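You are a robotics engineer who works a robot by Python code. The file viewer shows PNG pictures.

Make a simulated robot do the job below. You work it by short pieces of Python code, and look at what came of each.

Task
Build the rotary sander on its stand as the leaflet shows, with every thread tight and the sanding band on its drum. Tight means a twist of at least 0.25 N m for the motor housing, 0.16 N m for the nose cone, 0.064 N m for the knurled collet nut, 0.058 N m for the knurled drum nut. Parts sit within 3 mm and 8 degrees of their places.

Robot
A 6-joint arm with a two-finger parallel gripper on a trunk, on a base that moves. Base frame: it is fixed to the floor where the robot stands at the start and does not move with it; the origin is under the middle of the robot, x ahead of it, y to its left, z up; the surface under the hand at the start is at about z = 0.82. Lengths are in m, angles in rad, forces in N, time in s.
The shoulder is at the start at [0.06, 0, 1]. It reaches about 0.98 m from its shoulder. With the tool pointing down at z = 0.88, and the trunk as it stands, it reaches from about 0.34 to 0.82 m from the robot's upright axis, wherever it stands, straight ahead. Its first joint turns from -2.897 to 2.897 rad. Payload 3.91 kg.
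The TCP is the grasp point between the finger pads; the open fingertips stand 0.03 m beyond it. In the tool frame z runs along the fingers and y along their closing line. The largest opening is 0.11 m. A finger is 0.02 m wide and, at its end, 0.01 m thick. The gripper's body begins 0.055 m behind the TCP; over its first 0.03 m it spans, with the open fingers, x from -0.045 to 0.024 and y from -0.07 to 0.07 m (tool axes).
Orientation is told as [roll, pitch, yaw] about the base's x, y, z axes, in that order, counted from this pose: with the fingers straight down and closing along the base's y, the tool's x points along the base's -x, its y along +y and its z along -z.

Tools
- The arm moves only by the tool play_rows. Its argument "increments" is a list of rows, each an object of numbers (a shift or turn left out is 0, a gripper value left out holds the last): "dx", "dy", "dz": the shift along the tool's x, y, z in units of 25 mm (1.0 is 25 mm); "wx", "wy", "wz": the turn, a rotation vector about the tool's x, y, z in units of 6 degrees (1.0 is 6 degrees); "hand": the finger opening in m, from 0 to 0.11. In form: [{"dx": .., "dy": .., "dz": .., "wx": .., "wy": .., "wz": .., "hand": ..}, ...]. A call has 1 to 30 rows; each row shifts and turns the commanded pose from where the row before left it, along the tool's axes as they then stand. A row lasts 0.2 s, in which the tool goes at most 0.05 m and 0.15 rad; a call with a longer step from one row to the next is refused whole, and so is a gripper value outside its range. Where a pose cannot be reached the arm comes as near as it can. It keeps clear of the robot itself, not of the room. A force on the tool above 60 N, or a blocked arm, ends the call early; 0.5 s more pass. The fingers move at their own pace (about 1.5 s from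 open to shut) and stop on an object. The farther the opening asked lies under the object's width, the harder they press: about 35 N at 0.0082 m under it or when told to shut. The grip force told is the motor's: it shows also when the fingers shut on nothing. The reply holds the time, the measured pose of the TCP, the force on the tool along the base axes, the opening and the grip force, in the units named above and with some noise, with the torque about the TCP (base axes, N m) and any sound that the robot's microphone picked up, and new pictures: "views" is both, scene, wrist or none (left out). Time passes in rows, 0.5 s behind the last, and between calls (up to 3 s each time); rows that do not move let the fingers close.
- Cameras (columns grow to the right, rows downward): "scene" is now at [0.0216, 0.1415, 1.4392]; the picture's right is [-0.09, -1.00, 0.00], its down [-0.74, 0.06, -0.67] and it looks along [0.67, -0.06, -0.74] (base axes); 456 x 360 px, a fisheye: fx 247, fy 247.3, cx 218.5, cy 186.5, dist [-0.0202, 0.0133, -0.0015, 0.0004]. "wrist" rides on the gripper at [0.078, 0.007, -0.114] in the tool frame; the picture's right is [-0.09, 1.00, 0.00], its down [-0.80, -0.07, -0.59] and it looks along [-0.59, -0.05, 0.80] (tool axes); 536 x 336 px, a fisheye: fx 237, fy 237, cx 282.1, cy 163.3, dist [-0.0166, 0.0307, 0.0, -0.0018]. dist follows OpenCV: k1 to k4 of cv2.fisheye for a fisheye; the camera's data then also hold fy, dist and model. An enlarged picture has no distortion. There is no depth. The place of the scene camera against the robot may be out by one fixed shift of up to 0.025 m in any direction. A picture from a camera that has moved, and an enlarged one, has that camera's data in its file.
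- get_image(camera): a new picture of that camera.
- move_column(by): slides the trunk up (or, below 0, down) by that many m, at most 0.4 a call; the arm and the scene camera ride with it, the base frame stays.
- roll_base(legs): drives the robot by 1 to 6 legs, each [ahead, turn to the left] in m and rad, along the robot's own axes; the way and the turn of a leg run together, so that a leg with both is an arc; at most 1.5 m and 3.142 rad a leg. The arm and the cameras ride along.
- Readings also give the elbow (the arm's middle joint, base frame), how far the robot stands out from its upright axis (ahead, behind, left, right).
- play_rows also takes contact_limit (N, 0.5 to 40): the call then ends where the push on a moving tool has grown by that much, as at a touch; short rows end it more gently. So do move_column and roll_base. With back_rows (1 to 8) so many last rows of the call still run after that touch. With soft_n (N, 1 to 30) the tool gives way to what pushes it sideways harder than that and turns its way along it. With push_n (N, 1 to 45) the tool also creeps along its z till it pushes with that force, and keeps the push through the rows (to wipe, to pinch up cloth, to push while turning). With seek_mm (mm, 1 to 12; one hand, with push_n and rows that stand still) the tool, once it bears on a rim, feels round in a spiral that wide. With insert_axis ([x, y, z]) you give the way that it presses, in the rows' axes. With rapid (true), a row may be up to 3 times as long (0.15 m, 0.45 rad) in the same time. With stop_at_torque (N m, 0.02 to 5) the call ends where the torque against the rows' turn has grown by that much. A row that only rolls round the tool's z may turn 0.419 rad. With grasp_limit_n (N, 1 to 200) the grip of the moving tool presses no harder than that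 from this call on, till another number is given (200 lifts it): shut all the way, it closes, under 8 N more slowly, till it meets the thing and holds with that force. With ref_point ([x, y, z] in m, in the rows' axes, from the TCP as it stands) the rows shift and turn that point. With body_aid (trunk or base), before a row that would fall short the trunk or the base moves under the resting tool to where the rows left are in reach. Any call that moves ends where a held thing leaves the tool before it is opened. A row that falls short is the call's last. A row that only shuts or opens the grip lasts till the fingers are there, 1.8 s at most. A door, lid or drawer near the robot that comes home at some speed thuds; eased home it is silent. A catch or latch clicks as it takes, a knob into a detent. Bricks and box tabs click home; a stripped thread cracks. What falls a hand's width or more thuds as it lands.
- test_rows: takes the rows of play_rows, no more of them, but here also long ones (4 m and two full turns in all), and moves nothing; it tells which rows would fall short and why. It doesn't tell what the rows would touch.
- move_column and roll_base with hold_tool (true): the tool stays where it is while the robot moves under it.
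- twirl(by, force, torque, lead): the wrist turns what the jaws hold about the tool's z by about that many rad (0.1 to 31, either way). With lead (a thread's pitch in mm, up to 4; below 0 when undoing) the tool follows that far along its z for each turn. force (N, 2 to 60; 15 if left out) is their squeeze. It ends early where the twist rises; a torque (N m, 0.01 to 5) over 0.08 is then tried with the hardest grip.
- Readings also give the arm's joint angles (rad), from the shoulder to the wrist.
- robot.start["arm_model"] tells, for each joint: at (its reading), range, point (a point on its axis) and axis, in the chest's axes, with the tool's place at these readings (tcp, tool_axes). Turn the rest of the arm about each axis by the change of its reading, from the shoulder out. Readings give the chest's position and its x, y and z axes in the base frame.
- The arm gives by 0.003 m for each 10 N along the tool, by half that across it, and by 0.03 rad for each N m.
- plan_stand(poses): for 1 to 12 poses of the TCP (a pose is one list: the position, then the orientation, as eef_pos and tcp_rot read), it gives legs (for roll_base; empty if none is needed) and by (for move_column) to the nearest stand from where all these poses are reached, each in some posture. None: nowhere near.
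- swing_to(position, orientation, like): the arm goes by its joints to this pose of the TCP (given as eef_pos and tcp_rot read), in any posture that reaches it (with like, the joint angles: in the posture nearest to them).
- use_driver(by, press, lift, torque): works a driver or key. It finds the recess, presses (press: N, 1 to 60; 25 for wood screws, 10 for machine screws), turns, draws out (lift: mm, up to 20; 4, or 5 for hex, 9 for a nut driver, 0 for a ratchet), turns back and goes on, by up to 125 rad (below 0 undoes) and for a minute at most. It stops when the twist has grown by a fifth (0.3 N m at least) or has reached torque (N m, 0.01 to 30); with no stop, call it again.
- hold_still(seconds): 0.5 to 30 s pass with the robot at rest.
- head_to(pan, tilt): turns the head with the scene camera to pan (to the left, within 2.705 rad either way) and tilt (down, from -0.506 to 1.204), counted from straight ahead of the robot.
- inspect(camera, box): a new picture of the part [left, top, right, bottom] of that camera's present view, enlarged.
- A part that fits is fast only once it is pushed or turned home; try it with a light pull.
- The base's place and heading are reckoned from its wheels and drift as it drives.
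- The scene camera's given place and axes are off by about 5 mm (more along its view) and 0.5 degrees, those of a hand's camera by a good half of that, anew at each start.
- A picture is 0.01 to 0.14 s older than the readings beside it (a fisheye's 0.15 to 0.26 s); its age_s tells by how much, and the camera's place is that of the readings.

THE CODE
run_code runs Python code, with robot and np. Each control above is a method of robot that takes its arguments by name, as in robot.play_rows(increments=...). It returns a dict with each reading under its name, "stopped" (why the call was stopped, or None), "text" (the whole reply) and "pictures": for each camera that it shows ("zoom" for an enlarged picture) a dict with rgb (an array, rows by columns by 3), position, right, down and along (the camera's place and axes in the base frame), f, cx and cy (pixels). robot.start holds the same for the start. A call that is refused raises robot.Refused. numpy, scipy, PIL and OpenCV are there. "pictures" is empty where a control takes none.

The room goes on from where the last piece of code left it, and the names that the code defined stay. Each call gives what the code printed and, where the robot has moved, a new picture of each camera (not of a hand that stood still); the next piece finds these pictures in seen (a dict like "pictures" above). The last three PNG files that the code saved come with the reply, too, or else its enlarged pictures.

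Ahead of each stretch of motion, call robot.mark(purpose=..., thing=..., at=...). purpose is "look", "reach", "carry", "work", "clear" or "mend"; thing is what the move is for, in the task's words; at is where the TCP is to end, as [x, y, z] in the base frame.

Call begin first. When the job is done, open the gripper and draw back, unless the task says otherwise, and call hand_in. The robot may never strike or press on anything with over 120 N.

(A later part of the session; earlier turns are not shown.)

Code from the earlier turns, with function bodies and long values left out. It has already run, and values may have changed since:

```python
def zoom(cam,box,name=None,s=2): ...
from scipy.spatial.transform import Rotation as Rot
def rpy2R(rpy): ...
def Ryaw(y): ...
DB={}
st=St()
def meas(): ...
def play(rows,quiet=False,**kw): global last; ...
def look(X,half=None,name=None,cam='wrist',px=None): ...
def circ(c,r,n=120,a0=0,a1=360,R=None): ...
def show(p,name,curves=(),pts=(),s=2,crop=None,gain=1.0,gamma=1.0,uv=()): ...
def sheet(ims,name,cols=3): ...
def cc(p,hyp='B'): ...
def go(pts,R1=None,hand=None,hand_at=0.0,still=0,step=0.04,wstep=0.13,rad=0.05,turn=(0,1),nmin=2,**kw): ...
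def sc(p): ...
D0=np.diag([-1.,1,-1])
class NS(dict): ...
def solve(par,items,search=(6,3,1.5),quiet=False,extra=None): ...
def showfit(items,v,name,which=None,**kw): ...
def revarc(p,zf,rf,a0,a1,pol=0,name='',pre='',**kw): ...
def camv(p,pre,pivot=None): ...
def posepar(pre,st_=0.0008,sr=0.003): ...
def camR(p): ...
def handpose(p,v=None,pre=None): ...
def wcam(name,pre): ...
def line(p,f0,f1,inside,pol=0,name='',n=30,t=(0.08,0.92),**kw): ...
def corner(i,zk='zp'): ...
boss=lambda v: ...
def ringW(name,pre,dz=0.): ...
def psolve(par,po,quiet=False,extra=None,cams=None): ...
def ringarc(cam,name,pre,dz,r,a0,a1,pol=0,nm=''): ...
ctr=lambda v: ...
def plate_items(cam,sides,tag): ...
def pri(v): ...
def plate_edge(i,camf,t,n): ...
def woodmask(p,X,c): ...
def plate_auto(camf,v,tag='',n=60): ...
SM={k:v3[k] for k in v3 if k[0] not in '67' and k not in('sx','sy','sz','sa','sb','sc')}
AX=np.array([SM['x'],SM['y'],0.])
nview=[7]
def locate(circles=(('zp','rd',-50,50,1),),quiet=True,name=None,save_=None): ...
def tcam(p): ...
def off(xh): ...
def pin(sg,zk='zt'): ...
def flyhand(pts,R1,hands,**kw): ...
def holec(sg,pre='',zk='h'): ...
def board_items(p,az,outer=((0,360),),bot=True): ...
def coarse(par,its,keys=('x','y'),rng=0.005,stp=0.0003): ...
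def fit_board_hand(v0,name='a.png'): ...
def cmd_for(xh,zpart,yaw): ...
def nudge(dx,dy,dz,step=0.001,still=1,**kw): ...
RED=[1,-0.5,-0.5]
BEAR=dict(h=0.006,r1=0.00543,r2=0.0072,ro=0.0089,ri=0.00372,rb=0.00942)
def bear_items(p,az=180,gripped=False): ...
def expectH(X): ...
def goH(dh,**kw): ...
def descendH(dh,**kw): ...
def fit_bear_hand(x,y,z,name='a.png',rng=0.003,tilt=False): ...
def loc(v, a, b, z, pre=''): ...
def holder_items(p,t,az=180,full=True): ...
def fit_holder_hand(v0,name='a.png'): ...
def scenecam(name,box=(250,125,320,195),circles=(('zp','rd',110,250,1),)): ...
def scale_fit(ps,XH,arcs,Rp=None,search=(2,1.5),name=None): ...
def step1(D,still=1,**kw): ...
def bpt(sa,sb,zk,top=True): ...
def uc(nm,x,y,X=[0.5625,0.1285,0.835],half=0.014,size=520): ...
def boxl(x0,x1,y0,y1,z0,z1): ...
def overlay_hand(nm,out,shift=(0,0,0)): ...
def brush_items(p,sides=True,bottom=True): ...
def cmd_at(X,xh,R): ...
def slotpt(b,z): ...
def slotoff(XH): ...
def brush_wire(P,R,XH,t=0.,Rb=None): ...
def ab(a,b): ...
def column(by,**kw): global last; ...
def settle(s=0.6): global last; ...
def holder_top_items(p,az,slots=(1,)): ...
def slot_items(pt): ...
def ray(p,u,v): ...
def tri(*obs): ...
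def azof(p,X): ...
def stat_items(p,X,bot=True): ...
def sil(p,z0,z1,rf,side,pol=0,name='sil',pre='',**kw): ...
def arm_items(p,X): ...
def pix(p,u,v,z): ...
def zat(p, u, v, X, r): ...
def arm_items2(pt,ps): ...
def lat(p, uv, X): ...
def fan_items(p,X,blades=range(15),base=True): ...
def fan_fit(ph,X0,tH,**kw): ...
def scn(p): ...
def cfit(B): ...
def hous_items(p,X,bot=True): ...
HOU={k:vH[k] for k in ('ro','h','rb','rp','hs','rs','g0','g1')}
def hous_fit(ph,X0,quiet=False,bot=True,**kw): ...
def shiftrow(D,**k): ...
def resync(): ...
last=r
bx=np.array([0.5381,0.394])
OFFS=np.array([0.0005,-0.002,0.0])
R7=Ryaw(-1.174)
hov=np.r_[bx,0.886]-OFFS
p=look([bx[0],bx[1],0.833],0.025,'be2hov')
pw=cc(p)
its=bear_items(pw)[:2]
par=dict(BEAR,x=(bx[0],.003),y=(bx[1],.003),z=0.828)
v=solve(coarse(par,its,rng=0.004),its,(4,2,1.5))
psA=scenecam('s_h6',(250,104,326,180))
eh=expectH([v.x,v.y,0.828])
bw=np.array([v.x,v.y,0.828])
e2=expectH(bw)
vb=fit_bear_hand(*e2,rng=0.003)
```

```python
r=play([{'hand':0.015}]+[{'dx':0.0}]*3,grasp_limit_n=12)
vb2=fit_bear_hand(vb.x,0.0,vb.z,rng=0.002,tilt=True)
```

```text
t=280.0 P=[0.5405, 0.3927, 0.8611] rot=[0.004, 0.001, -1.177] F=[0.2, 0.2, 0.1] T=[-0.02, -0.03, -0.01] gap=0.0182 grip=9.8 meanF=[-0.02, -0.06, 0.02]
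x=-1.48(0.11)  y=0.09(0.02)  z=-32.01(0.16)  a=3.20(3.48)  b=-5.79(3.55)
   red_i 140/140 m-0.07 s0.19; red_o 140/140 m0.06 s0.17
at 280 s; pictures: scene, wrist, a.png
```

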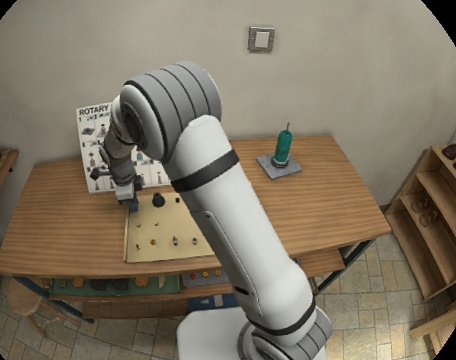

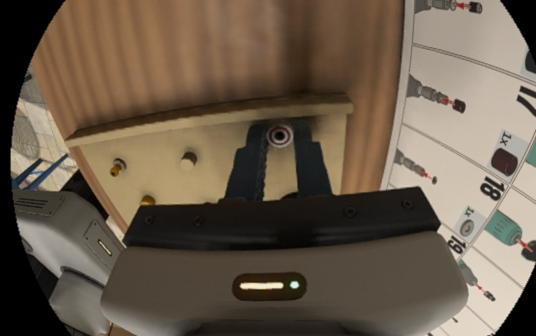

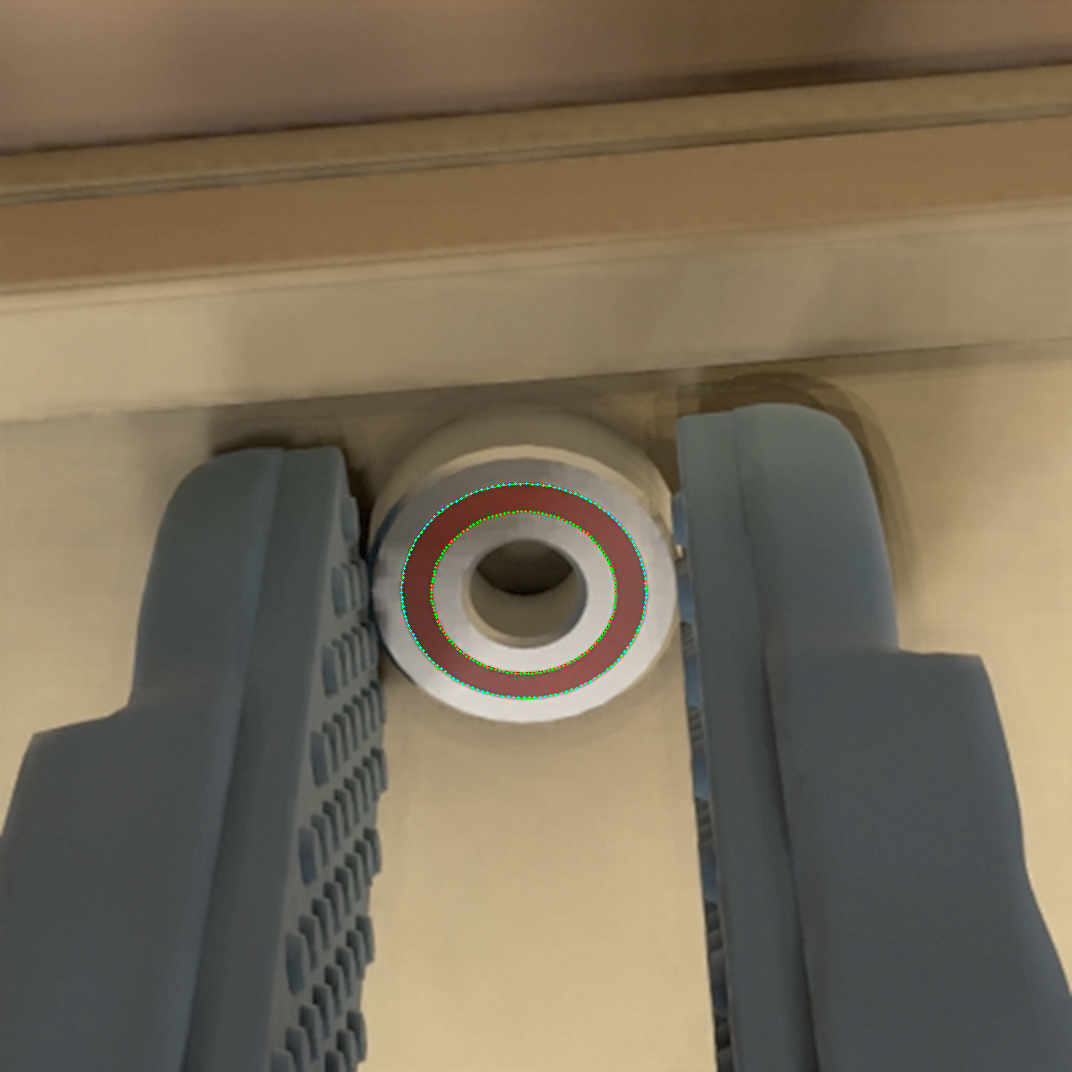

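```python
XB=np.array([vb2.x,vb2.y,vb2.z])
OFFS=np.array([0.001,-0.0016,0.0005])
tgt=cmd_at([0.8562,-0.0372,1.020],XB,st.R)
robot.mark(purpose='carry',thing='second bearing',at=[float(x) for x in tgt-[0,0,0.049]])
go([st.P+[0,0,0.09],tgt+[-0.12,0.11,0.012],tgt],still=4,rad=0.05,step=0.045)
locate(quiet=False)
vb2=fit_bear_hand(*XB,rng=0.001,tilt=True); XB=np.array([vb2.x,vb2.y,vb2.z]); off(XB)
p=look([AX[0],AX[1],0.965],0.06,'be2hov2'); pt=tcam(p)
v,its=hous_fit(pt,[AX[0],AX[1],0.858],a=0,b=0); showfit(its,v,'a.png')
ps=scenecam('s_b2',(250,104,326,180)); show(ps,'b.png',s=4,crop=(120,30,320,250))
```

```text
t=284.5 P=[0.8565, -0.0396, 1.0495] rot=[0.004, 0.001, -1.177] F=[0.1, 0.4, -0.9] T=[0.01, -0.02, -0.04] gap=0.0182 grip=9.7 meanF=[0.16, 0.06, -0.35]
  rows 22 meas-cmd mm [ 0.81 -2.6  -2.01] mrad [ 2.5 -3.3 -3. ]
hx=-0.73(0.50)  hy=-2.15(0.66)  hz=0.55(0.10)  ha=8.45(2.95)  hb=-1.78(2.18)  hc=2.07(0.48)
   e0 20/20 m-0.02 s0.11; e1 60/60 m0.01 s0.12; e2 60/60 m0.06 s0.10; e3 60/60 m-0.02 s0.12; zp 38/38 m-0.18 s0.15
true [ 855.77  -41.75 1050.05] -cmd [ 0.08 -4.74 -1.45] [10.9 -5.1 -0.9] -meas [-0.73 -2.15  0.55] [ 8.5 -1.8  2.1] -A [-1.42 -1.92  0.95] [ 6.5 -3.7  2.6] n 238
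x=-1.51(0.12)  y=0.06(0.03)  z=-32.05(0.18)  a=4.29(3.78)  b=-5.77(3.75)
   red_i 140/140 m0.19 s0.14; red_o 140/140 m-0.15 s0.17
  part - axis: -0.40 -3.60  z 1018.02
x=855.38(0.03)  y=-36.99(0.05)  z=860.95(0.15)
   boss 55/58 m0.81 s0.16; pocket 29/40 m-0.08 s0.47; shoulder 25/42 m0.33 s0.19; g0 33/46 m-0.65 s0.44; g1 46/46 m0.05 s0.35; bot 26/42 m-0.69 s0.59
at 285 s; pictures: scene, wrist, a.png, b.png
```

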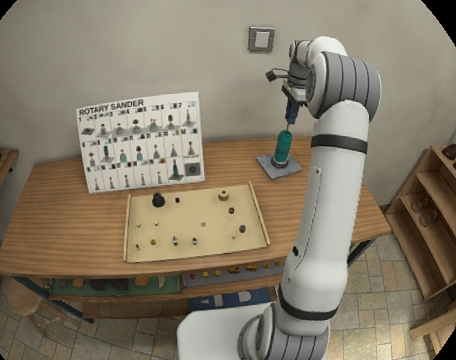

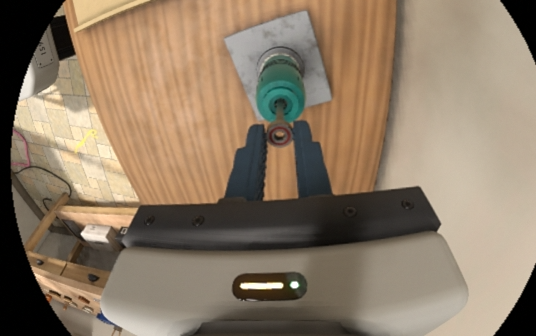

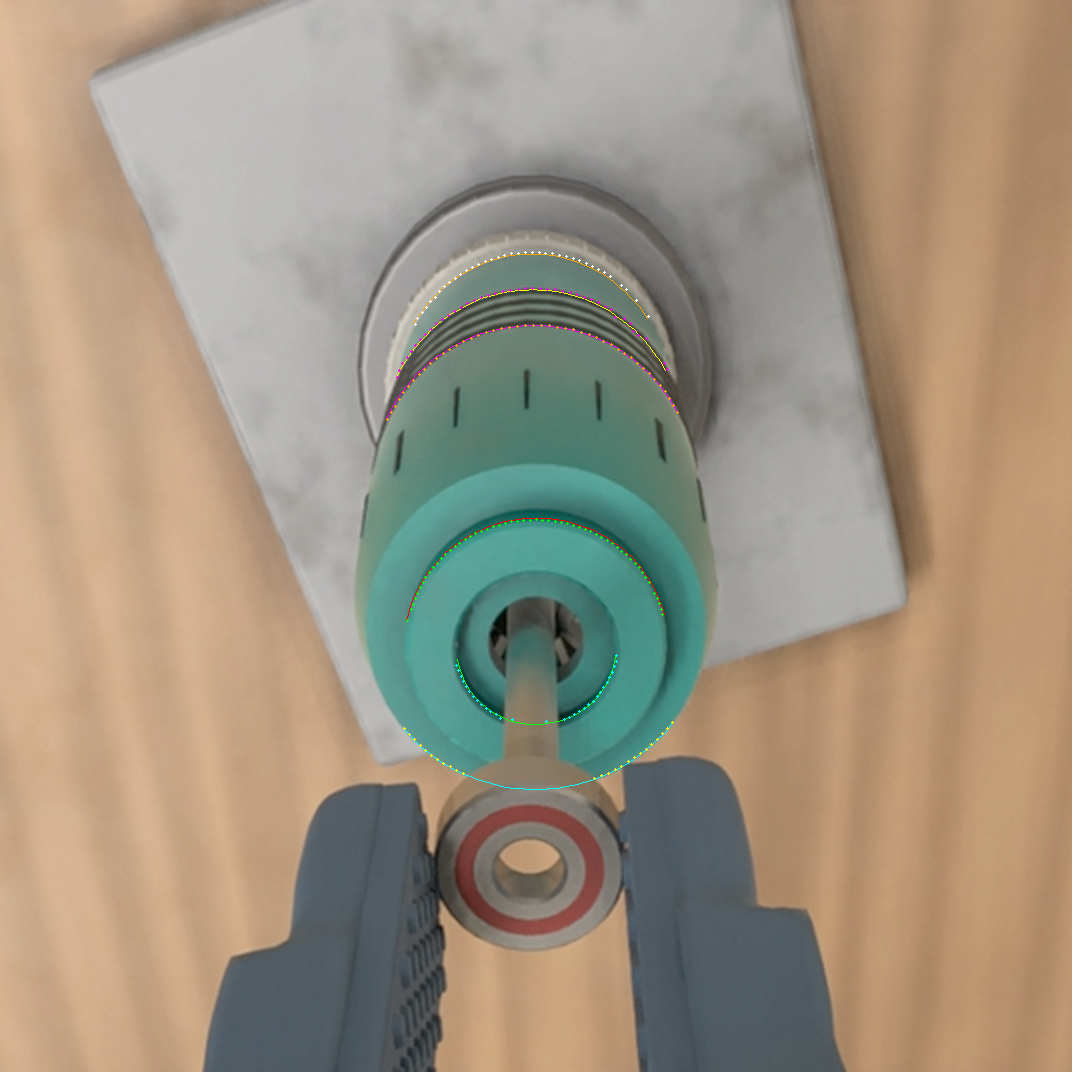

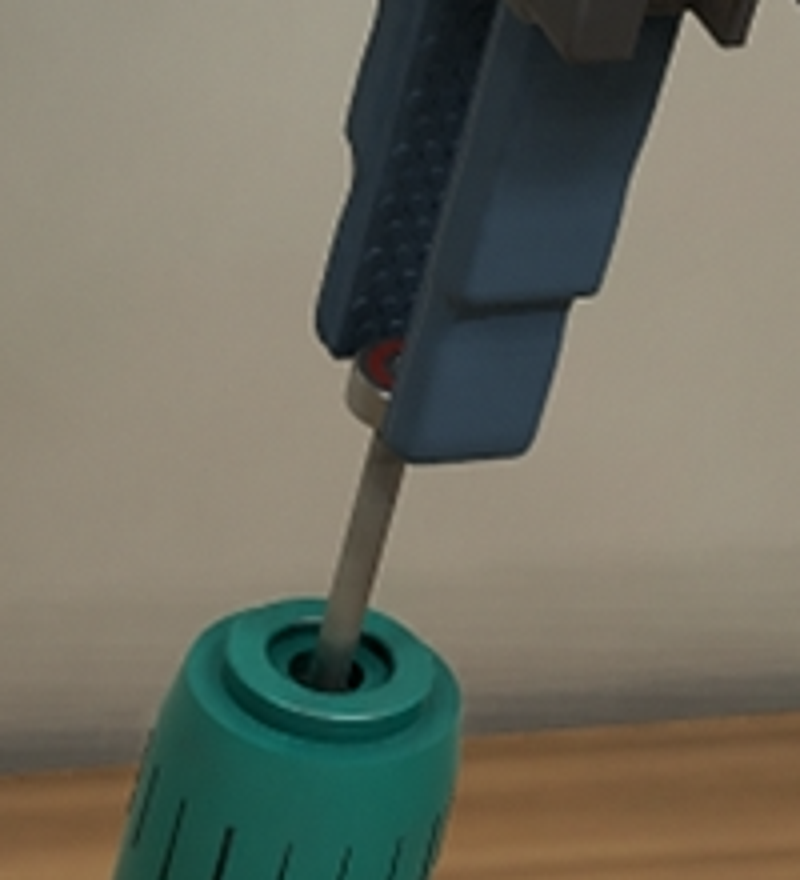

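```python
HS=dict(HOU); HS.update(Hx=AX[0],Hy=AX[1],Hz=0.858)
def hs_items(camf,v,top=True):
    a=azof(camf(v),AX); k=dict(gamma=0.7,minG=0.3,pre='H'); kt=dict(ch=[-1,0.5,0.5],minG=0.4,pre='H')
    its=[revarc(camf,'g1','Ro',a-60,a+60,0,'g1',**k),revarc(camf,'hs','Rs',a-70,a+70,0,'shoulder',**k)]
    if top: its+=[revarc(camf,'h','Rb',a-75,a+75,0,'boss',**k),revarc(camf,'h','Rp',a+95,a+145,1,'pocket',**k),revarc(camf,'h','Rp',a+215,a+265,1,'pocket',**k)]
    return its
HS=dict(g1=HOU['g1'],hs=HOU['hs'],h=HOU['h'],Ro=HOU['ro'],Rs=HOU['rs'],Rb=HOU['rb'],Rp=HOU['rp'],Hx=AX[0],Hy=AX[1],Hz=0.858)
def locate2(top=True,quiet=True,save_=None,free={},fresh=True):
    if fresh:
        nview[0]+=1; nm='w%dpl'%nview[0]; look([SM['x'],SM['y'],0.833],0.105,nm); look([AX[0],AX[1],0.955],0.045,nm+'h'); st.nm=nm
    nm=st.nm; camf=wcam(nm,'h'); camh=wcam(nm+'h','h')
    base={**SM,**HS}; v=NS(base)
    its=plate_auto(camf,v); v=solve({**base,**{'h'+k:(0.,0.0015 if k in 'xyz' else 0.0005) for k in 'xyzabc'}},its,(10,5),quiet=True)
    def pr(v): return [v['h'+k]/(0.002 if k in 'xyz' else 0.004) for k in 'xyzabc']
    its=plate_auto(camf,v); a=azof(camf(v),AX); its+=[revarc(camf,'zp','rd',a-50,a+50,1,'zp')]; ih=hs_items(camh,v,top)
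    for it in its: it['w']=0.5
    v=solve({**base,**free,**{'h'+k:(v['h'+k],0.05) for k in 'xyzabc'}},its+ih,(6,3,1.5),quiet=quiet,extra=pr)
    P,R=handpose(DB[nm],v,'h'); st.tP,st.tR,st.v=P,R,v; Pm,Rm=meas()
    rv=lambda R_:np.round(Rot.from_matrix(R@D0@R_.T).as_rotvec()*1000,1)
    print('true',np.round(P*1000,2),'-cmd',np.round((P-st.P)*1000,2),rv(st.R),'-meas',np.round((P-Pm)*1000,2),rv(Rm))
    if save_: showfit(ih,v,save_)
    return P,R
locate2(quiet=False,save_='a.png',free=dict(Hz=(0.858,0.002),Rs=(0.021,0.0003),Rb=(0.016,0.0002))); off(XB)
```

```text
Rs=21.12(0.04)  Rb=16.06(0.03)  Hz=859.30(0.34)  hx=-0.47(0.06)  hy=0.02(0.17)  hz=0.57(0.19)  ha=-1.08(0.85)  hb=-0.69(0.37)  hc=2.23(0.87)
   e0 20/20 m-0.10 s0.06; e1 60/60 m-0.02 s0.11; e2 60/60 m0.03 s0.10; e3 60/60 m-0.05 s0.07; zp 38/38 m-0.47 s0.18; g1 46/46 m0.09 s0.18; shoulder 54/54 m0.01 s0.11; boss 58/58 m-0.03 s0.22; pocket 19/19 m-0.10 s0.23; pocket 19/19 m-0.04 s0.34
true [ 856.03  -39.58 1050.07] -cmd [ 0.34 -2.58 -1.44] [ 1.4 -4.  -0.8] -meas [-0.47  0.02  0.57] [-1.1 -0.7  2.2]
  part - axis: -0.17 -1.74  z 1018.01
at 285 s; pictures: a.png
```

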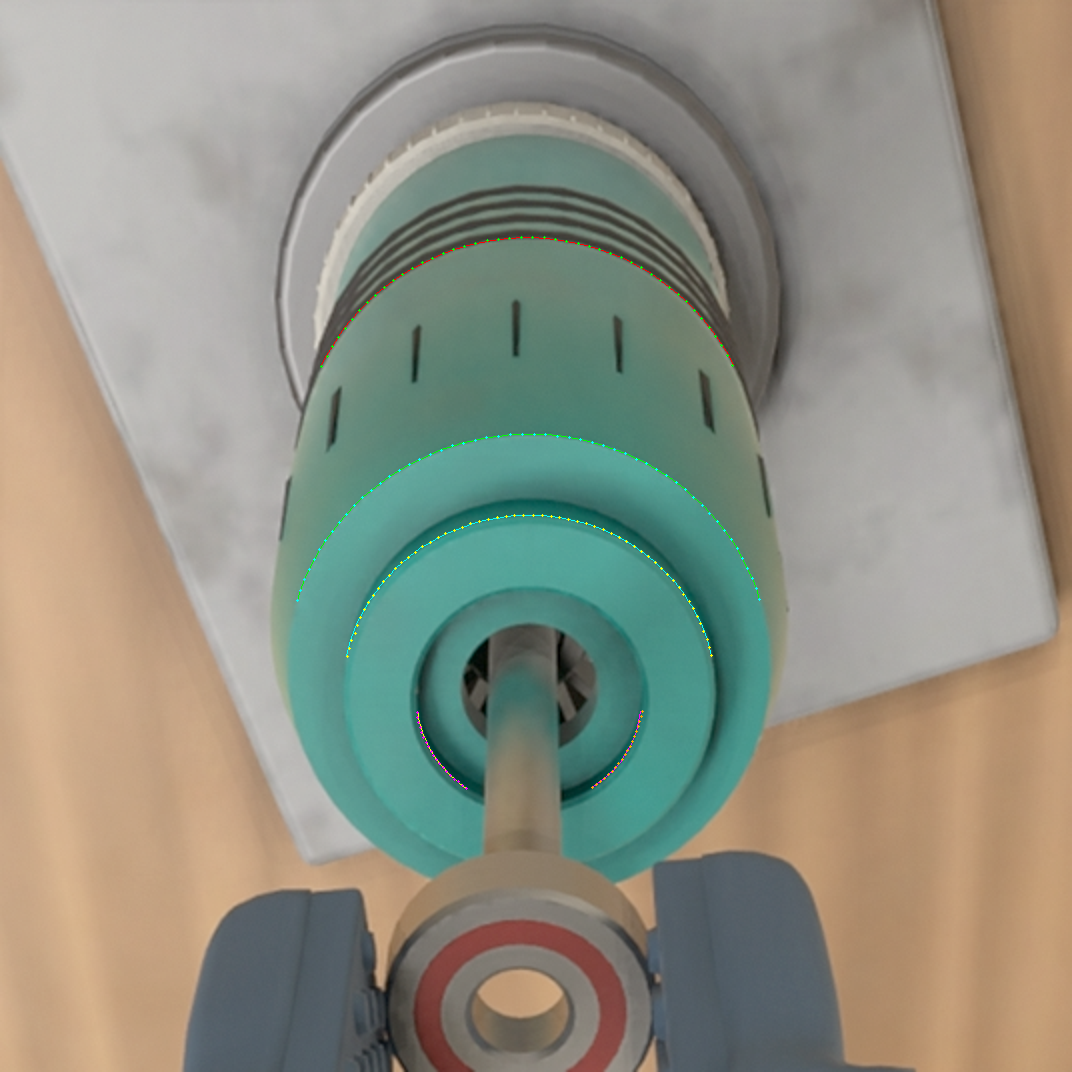

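```python
HS.update(Hz=0.8590,Rs=0.0211,Rb=0.01605)
P0=st.P.copy()
r=go([P0+[-0.0004,0.0006,-0.003],P0+[-0.0004,0.0006,-0.014],P0+[-0.0002,0.0011,-0.0432]],step=0.006,still=4,contact_limit=4,rad=0.002)
if r['stopped']: settle(0.6)
locate2(top=False,save_='a.png'); 
vb2=fit_bear_hand(*XB,name='c.png',rng=0.001,tilt=True); XB=np.array([vb2.x,vb2.y,vb2.z]); off(XB)
ps=scenecam('s_b3',(250,104,326,180)); show(ps,'b.png',s=4,crop=(120,70,320,250))
```

```text
t=287.8 P=[0.8561, -0.0377, 1.0076] rot=[0.004, 0.001, -1.177] F=[0.0, -0.5, -0.7] T=[-0.02, 0.01, 0.0] gap=0.0182 grip=9.9 meanF=[-0.25, -0.1, 0.04]
  rows 15 meas-cmd mm [ 0.61 -1.8  -0.71] mrad [ 2.5 -3.3 -3. ]
true [ 856.18  -37.62 1008.28] -cmd [ 0.7  -1.71 -0.02] [ 0.9 -3.7 -1. ] -meas [0.08 0.08 0.68] [-1.6 -0.4  2. ]
x=-1.54(0.13)  y=0.08(0.03)  z=-31.92(0.18)  a=3.99(3.97)  b=-8.89(4.70)
   red_i 113/140 m0.22 s0.23; red_o 122/140 m-0.16 s0.26
  part - axis: -0.02 0.24  z 976.36
at 288 s; pictures: scene, wrist, a.png, c.png, b.png
```

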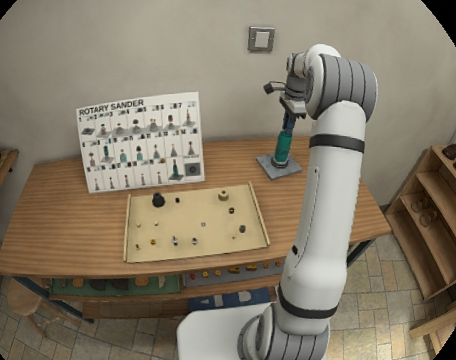

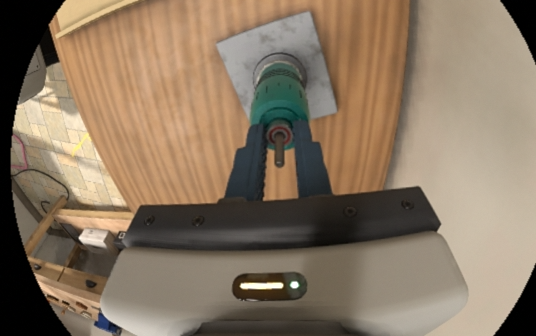

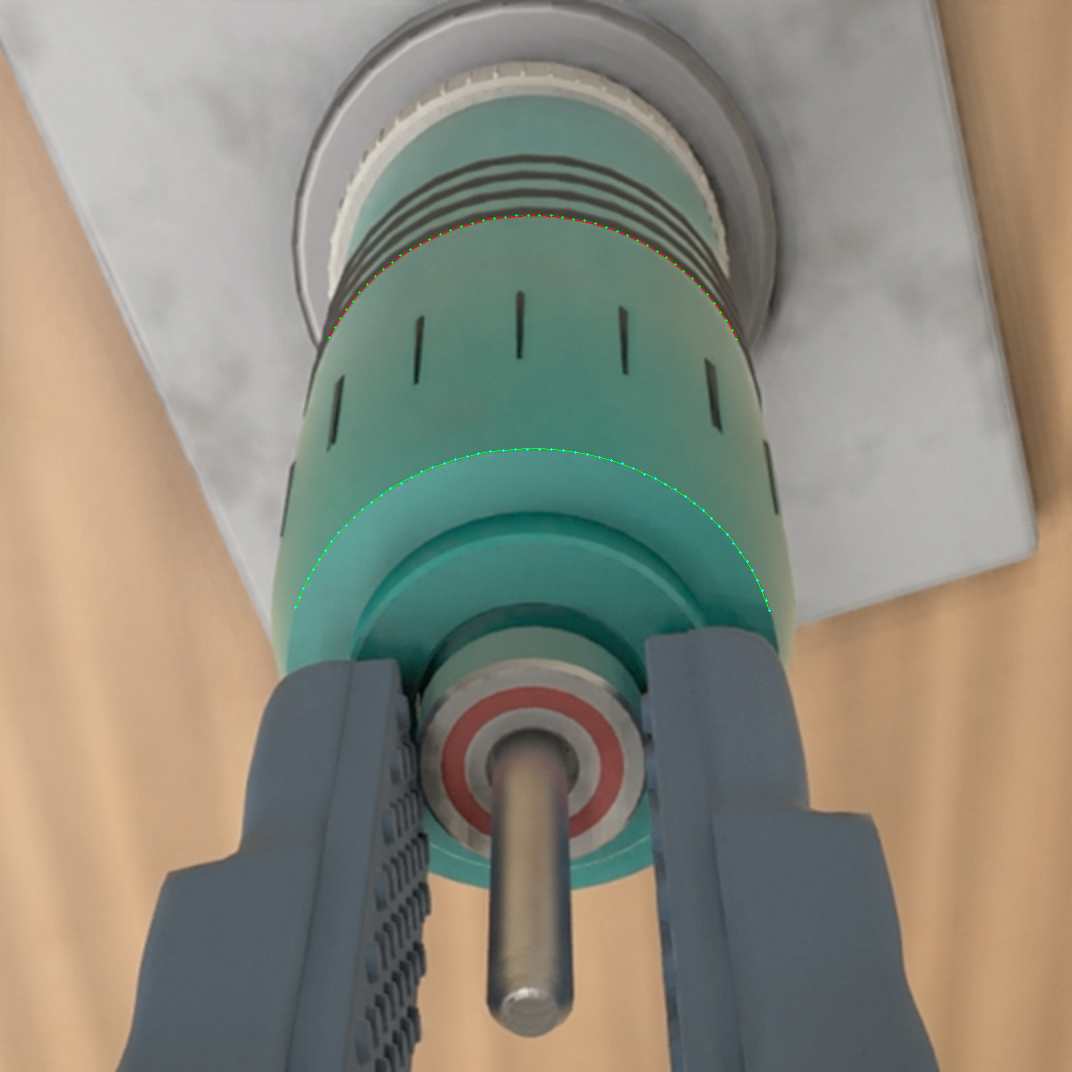

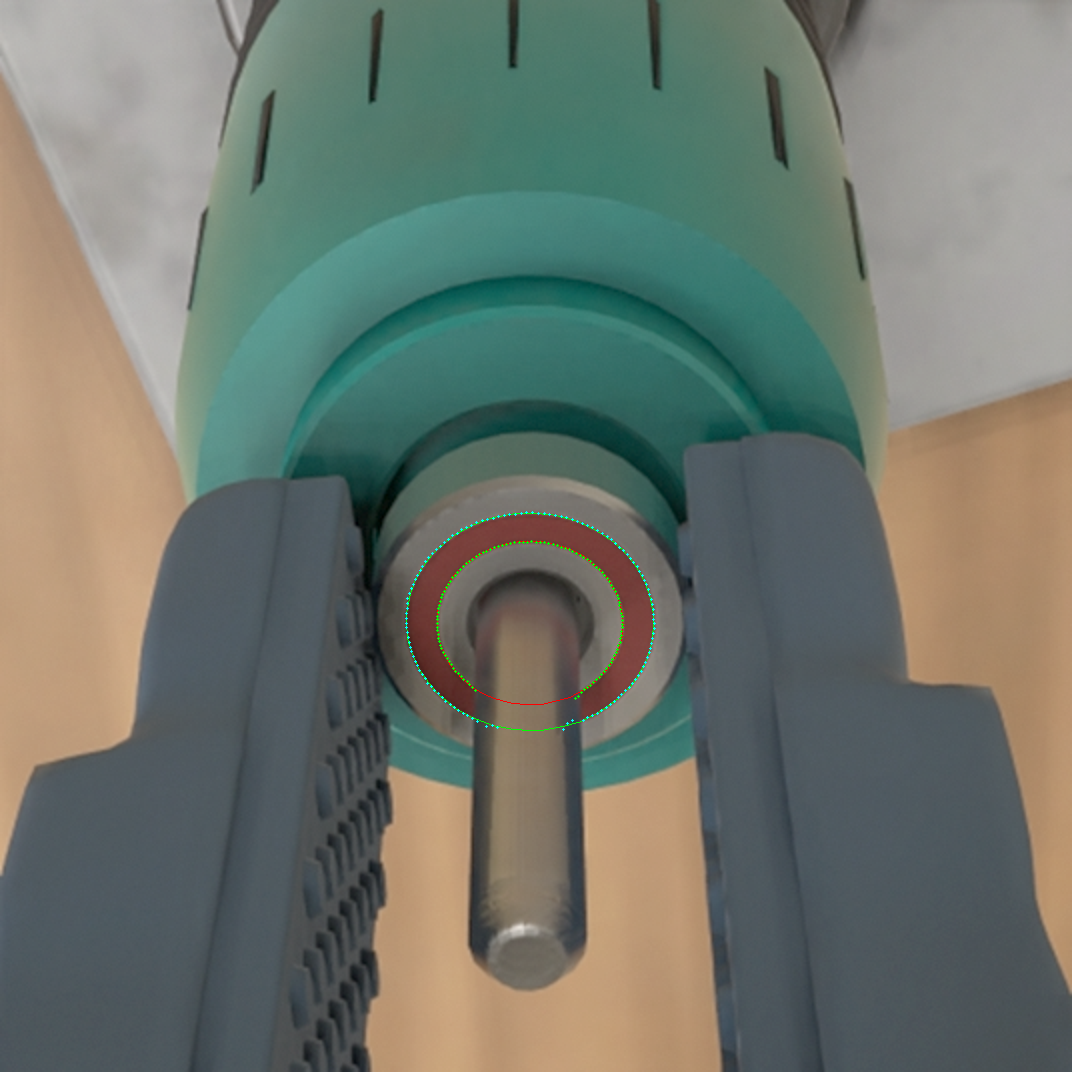

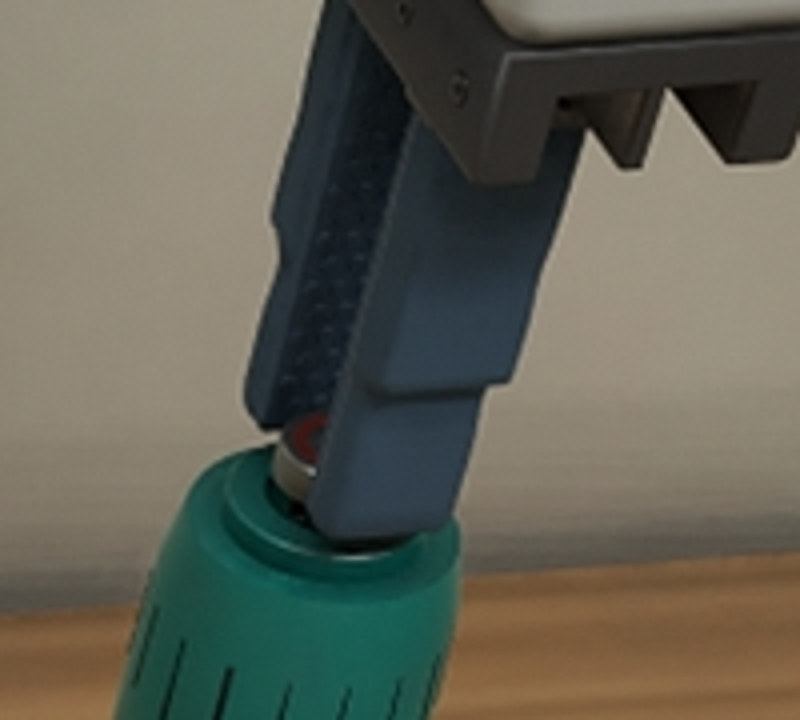

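```python
nudge(0,-0.0002,-0.0055,step=0.0015,still=4)
locate2(top=False); 
vb2=fit_bear_hand(*XB,name='c.png',rng=0.001,tilt=True); XB=np.array([vb2.x,vb2.y,vb2.z]); off(XB)
```

```text
t=290.1 P=[0.855, -0.0381, 1.0027] rot=[0.002, 0.001, -1.177] F=[0.5, -1.0, 3.3] T=[-0.02, -0.01, 0.01] gap=0.0182 grip=9.8 meanF=[0.41, -0.59, 2.84]
  rows 11 meas-cmd mm [-0.49 -2.   -0.11] mrad [ 1.7 -1.5 -3. ]
true [ 855.93  -37.79 1002.78] -cmd [ 0.44 -1.68 -0.03] [-0.3 -4.1 -1.2] -meas [0.93 0.31 0.08] [-2.  -2.6  1.8]
x=-1.42(0.13)  y=0.04(0.03)  z=-32.23(0.18)  a=4.85(3.80)  b=-4.62(4.66)
   red_i 112/140 m0.20 s0.20; red_o 125/140 m-0.14 s0.26
  part - axis: -0.26 -0.09  z 970.54
at 290 s; pictures: scene, wrist, c.png
```

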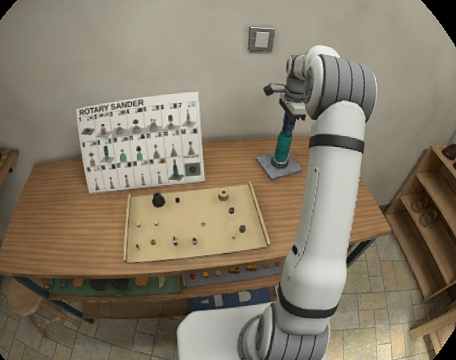

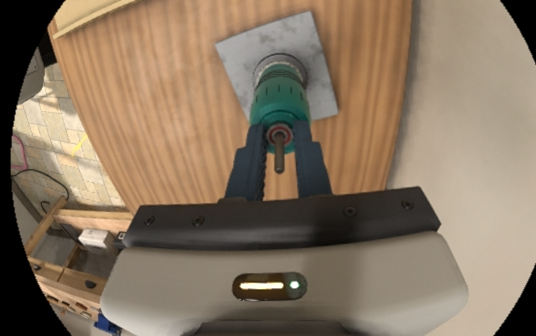

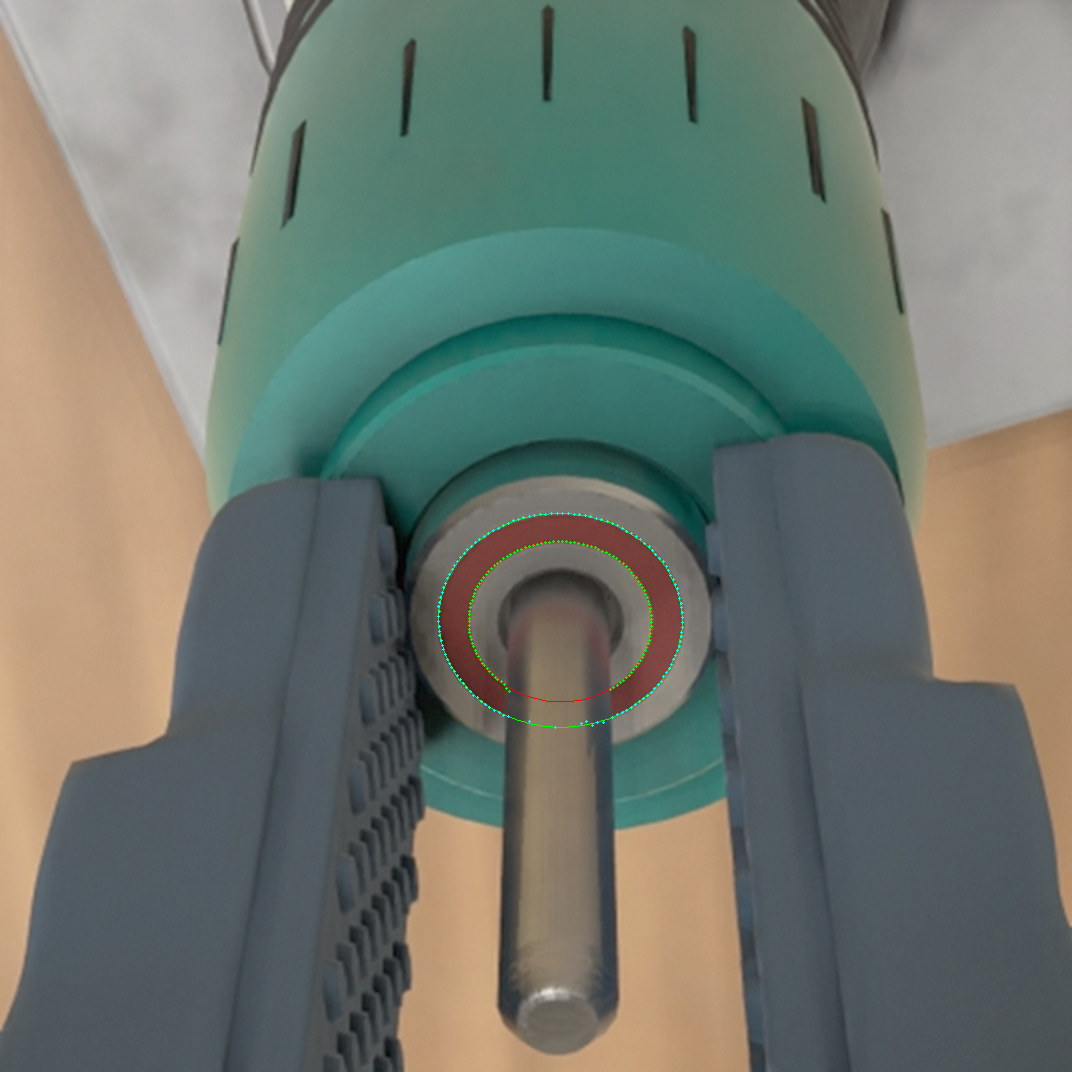

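```python
robot.mark(purpose='clear',thing='second bearing',at=[float(x) for x in st.P+[0,0,0.06]])
r=play([{'hand':0.026}]+[{'dx':0.0}]*3)
locate2(top=False)
p=look([AX[0],AX[1],0.975],0.025,'be2rel'); pt=tcam(p); a=azof(pt,AX)
its=[revarc(pt,'h','r1',a-140,a+140,1,'red_i',ch=RED,gamma=1),revarc(pt,'h','r2',a-140,a+140,-1,'red_o',ch=RED,gamma=1)]
par=dict(BEAR,x=(AX[0],.0003),y=(AX[1],.0003),z=(0.9695,0.003),a=(0,0.05),b=(0,0.05))
v=solve(par,its,(10,5,2,1.5)); showfit(its,v,'a.png')
Xtip,e=None,None
```

```text
t=291.3 P=[0.8555, -0.0378, 1.0028] rot=[0.004, 0.001, -1.177] F=[1.8, 1.2, 3.2] T=[-0.03, 0.02, 0.01] gap=0.0258 grip=0.1 meanF=[1.22, 0.14, 3.23]
true [ 856.39  -37.4  1002.73] -cmd [ 0.91 -1.3  -0.08] [-0.4 -5.2 -1. ] -meas [ 0.89  0.4  -0.07] [-2.9 -1.9  2. ]
x=855.48(0.04)  y=-36.61(0.12)  z=969.58(0.17)  a=-3.70(5.04)  b=-4.78(3.92)
   red_i 108/108 m0.17 s0.10; red_o 108/108 m-0.12 s0.11
at 291 s; pictures: scene, wrist, a.png
```

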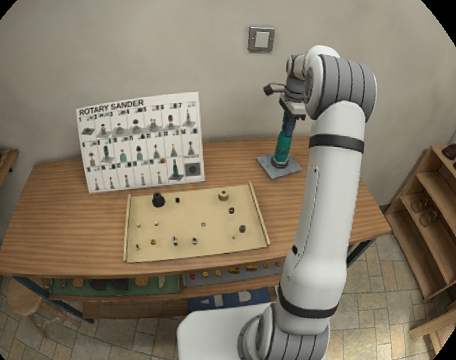

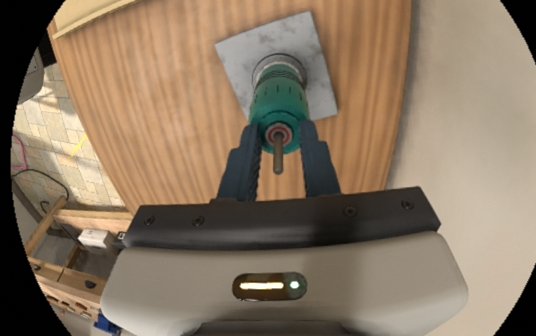

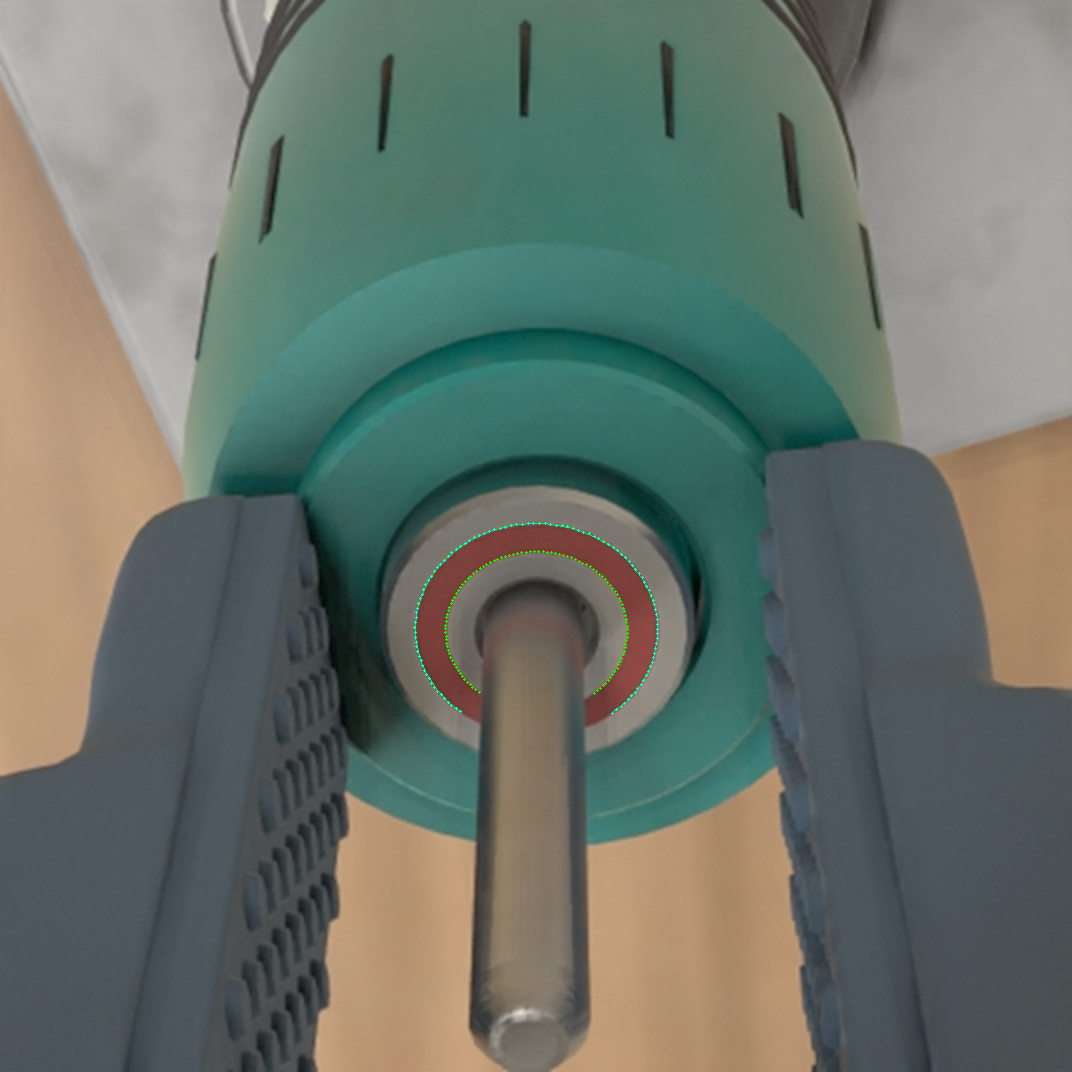

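```python
pn=cc(DB['f_nose']); p5n=cc(DB['w5nose']); p4n=cc(DB['w4nose'])
ims=[show(q_,None,s=1,gamma=0.5) for q_ in (pn,p5n,p4n)]
qs=sc(zoom('scene',[146,187,171,212])); ims.append(show(qs,None,s=536/456,gamma=0.5)); sheet(ims,'a.png',2)
pl=zoom('scene',[122,135,158,171]); show(pl,'b.png',s=2)
```

```text
at 291 s; pictures: a.png, b.png
```

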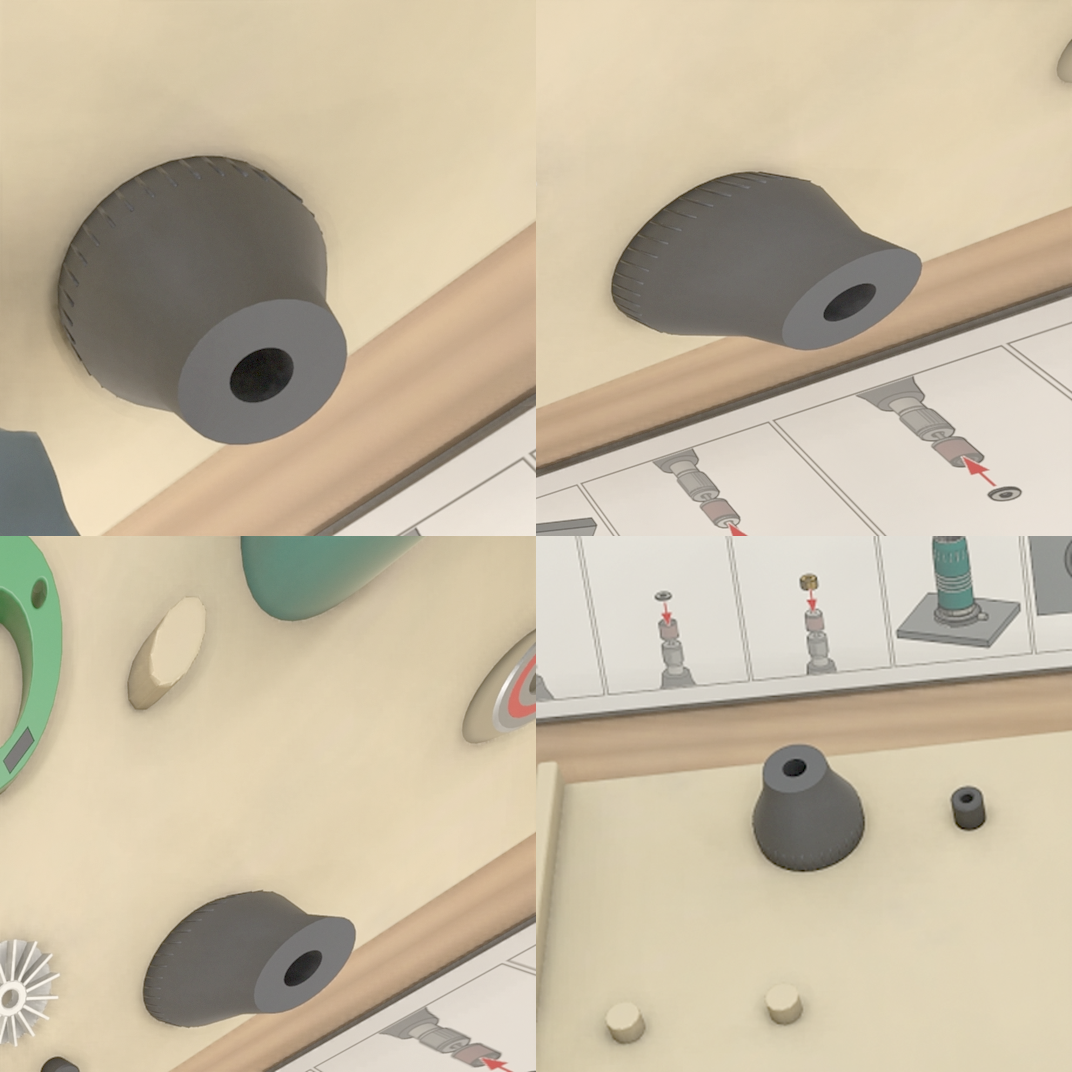

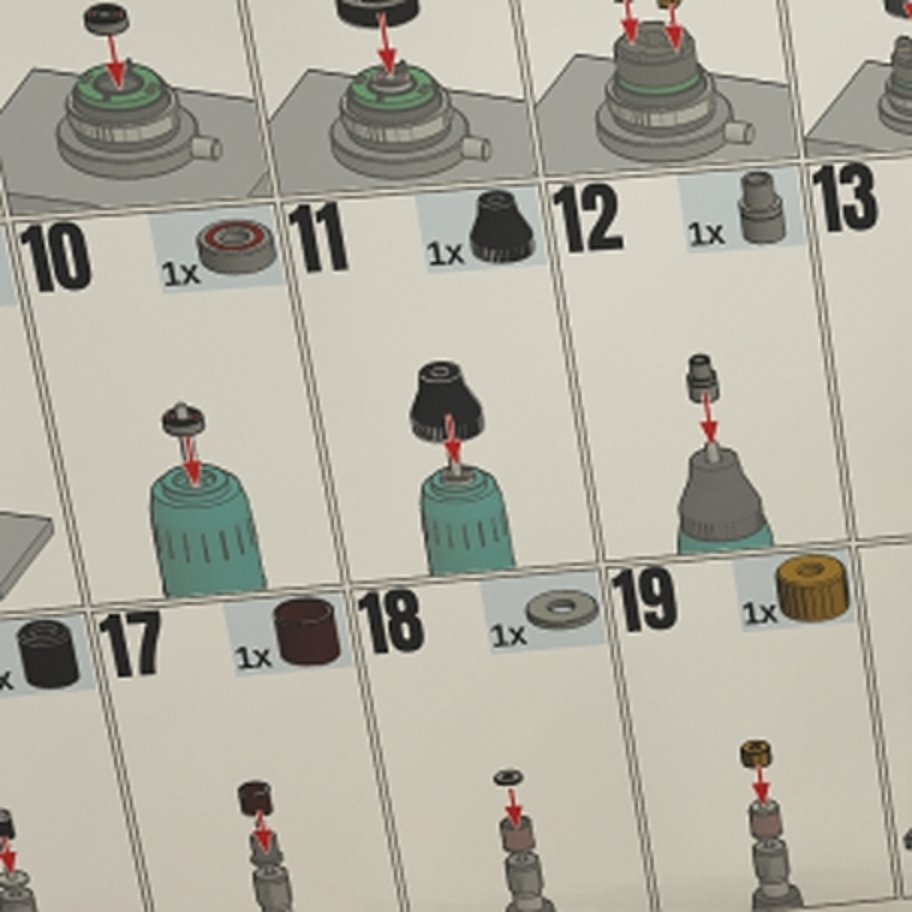

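```python
Xn,e=tri((pn,262,375),(p5n,850-536,302),(p4n,303,968-536),(qs,(794-536)*456/536,(768-536)*456/536)); print(Xn,e)
def nose_items(p,X,bot=True):
    a=azof(p,X); k=dict(gamma=0.4,minG=0.4)
    its=[revarc(p,'h','ri',0,360,1,'hole',n=40,**k),revarc(p,'h','rt',a-80,a+80,0,'top',**k),revarc(p,'h','rt',a+100,a+260,0,'topfar',**k)]
    if bot: its+=[revarc(p,0.0,'ro',a-60,a+60,1,'bot',**k)]
    return its
for q_ in (pn,p5n):
    c=pix(q_,*( (524,750) if q_ is pn else (628,604)),Xn[2])
    its=nose_items(q_,Xn)
    vn=solve(dict(x=(c[0],0.003),y=(c[1],0.003),z=0.828,h=(Xn[2]-0.828,0.002),ri=(0.004,0.001),rt=(0.011,0.001),ro=(0.0205,0.001)),its,(10,5,2))
showfit(its,vn,'a.png',gamma=0.5)
show(p5n,'b.png',curves=[circ([vn.x,vn.y,0.828+z],vn.ro) for z in (0,0.005,0.01,0.015)],gamma=0.5,crop=(50,140,400,380),s=3)
```

```text
[0.5773 0.3248 0.8654] [array([-4.6, -2.6]), array([0.8, 2.2]), array([-0.9,  1. ]), array([-1.3, -0. ])]
x=578.19(0.09)  y=325.32(0.04)  h=37.05(0.13)  ri=4.42(0.02)  rt=11.75(0.01)  ro=20.61(0.08)
   hole 40/40 m-0.05 s0.22; top 61/62 m-0.03 s0.22; topfar 62/62 m0.09 s0.13; bot 46/46 m-0.00 s0.19
x=577.05(0.06)  y=324.82(0.13)  h=36.88(0.09)  ri=4.41(0.02)  rt=11.75(0.02)  ro=20.44(0.12)
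   hole 40/40 m0.01 s0.19; top 57/62 m-0.01 s0.27; topfar 62/62 m0.12 s0.13; bot 46/46 m0.01 s0.10
at 291 s; pictures: a.png, b.png
```

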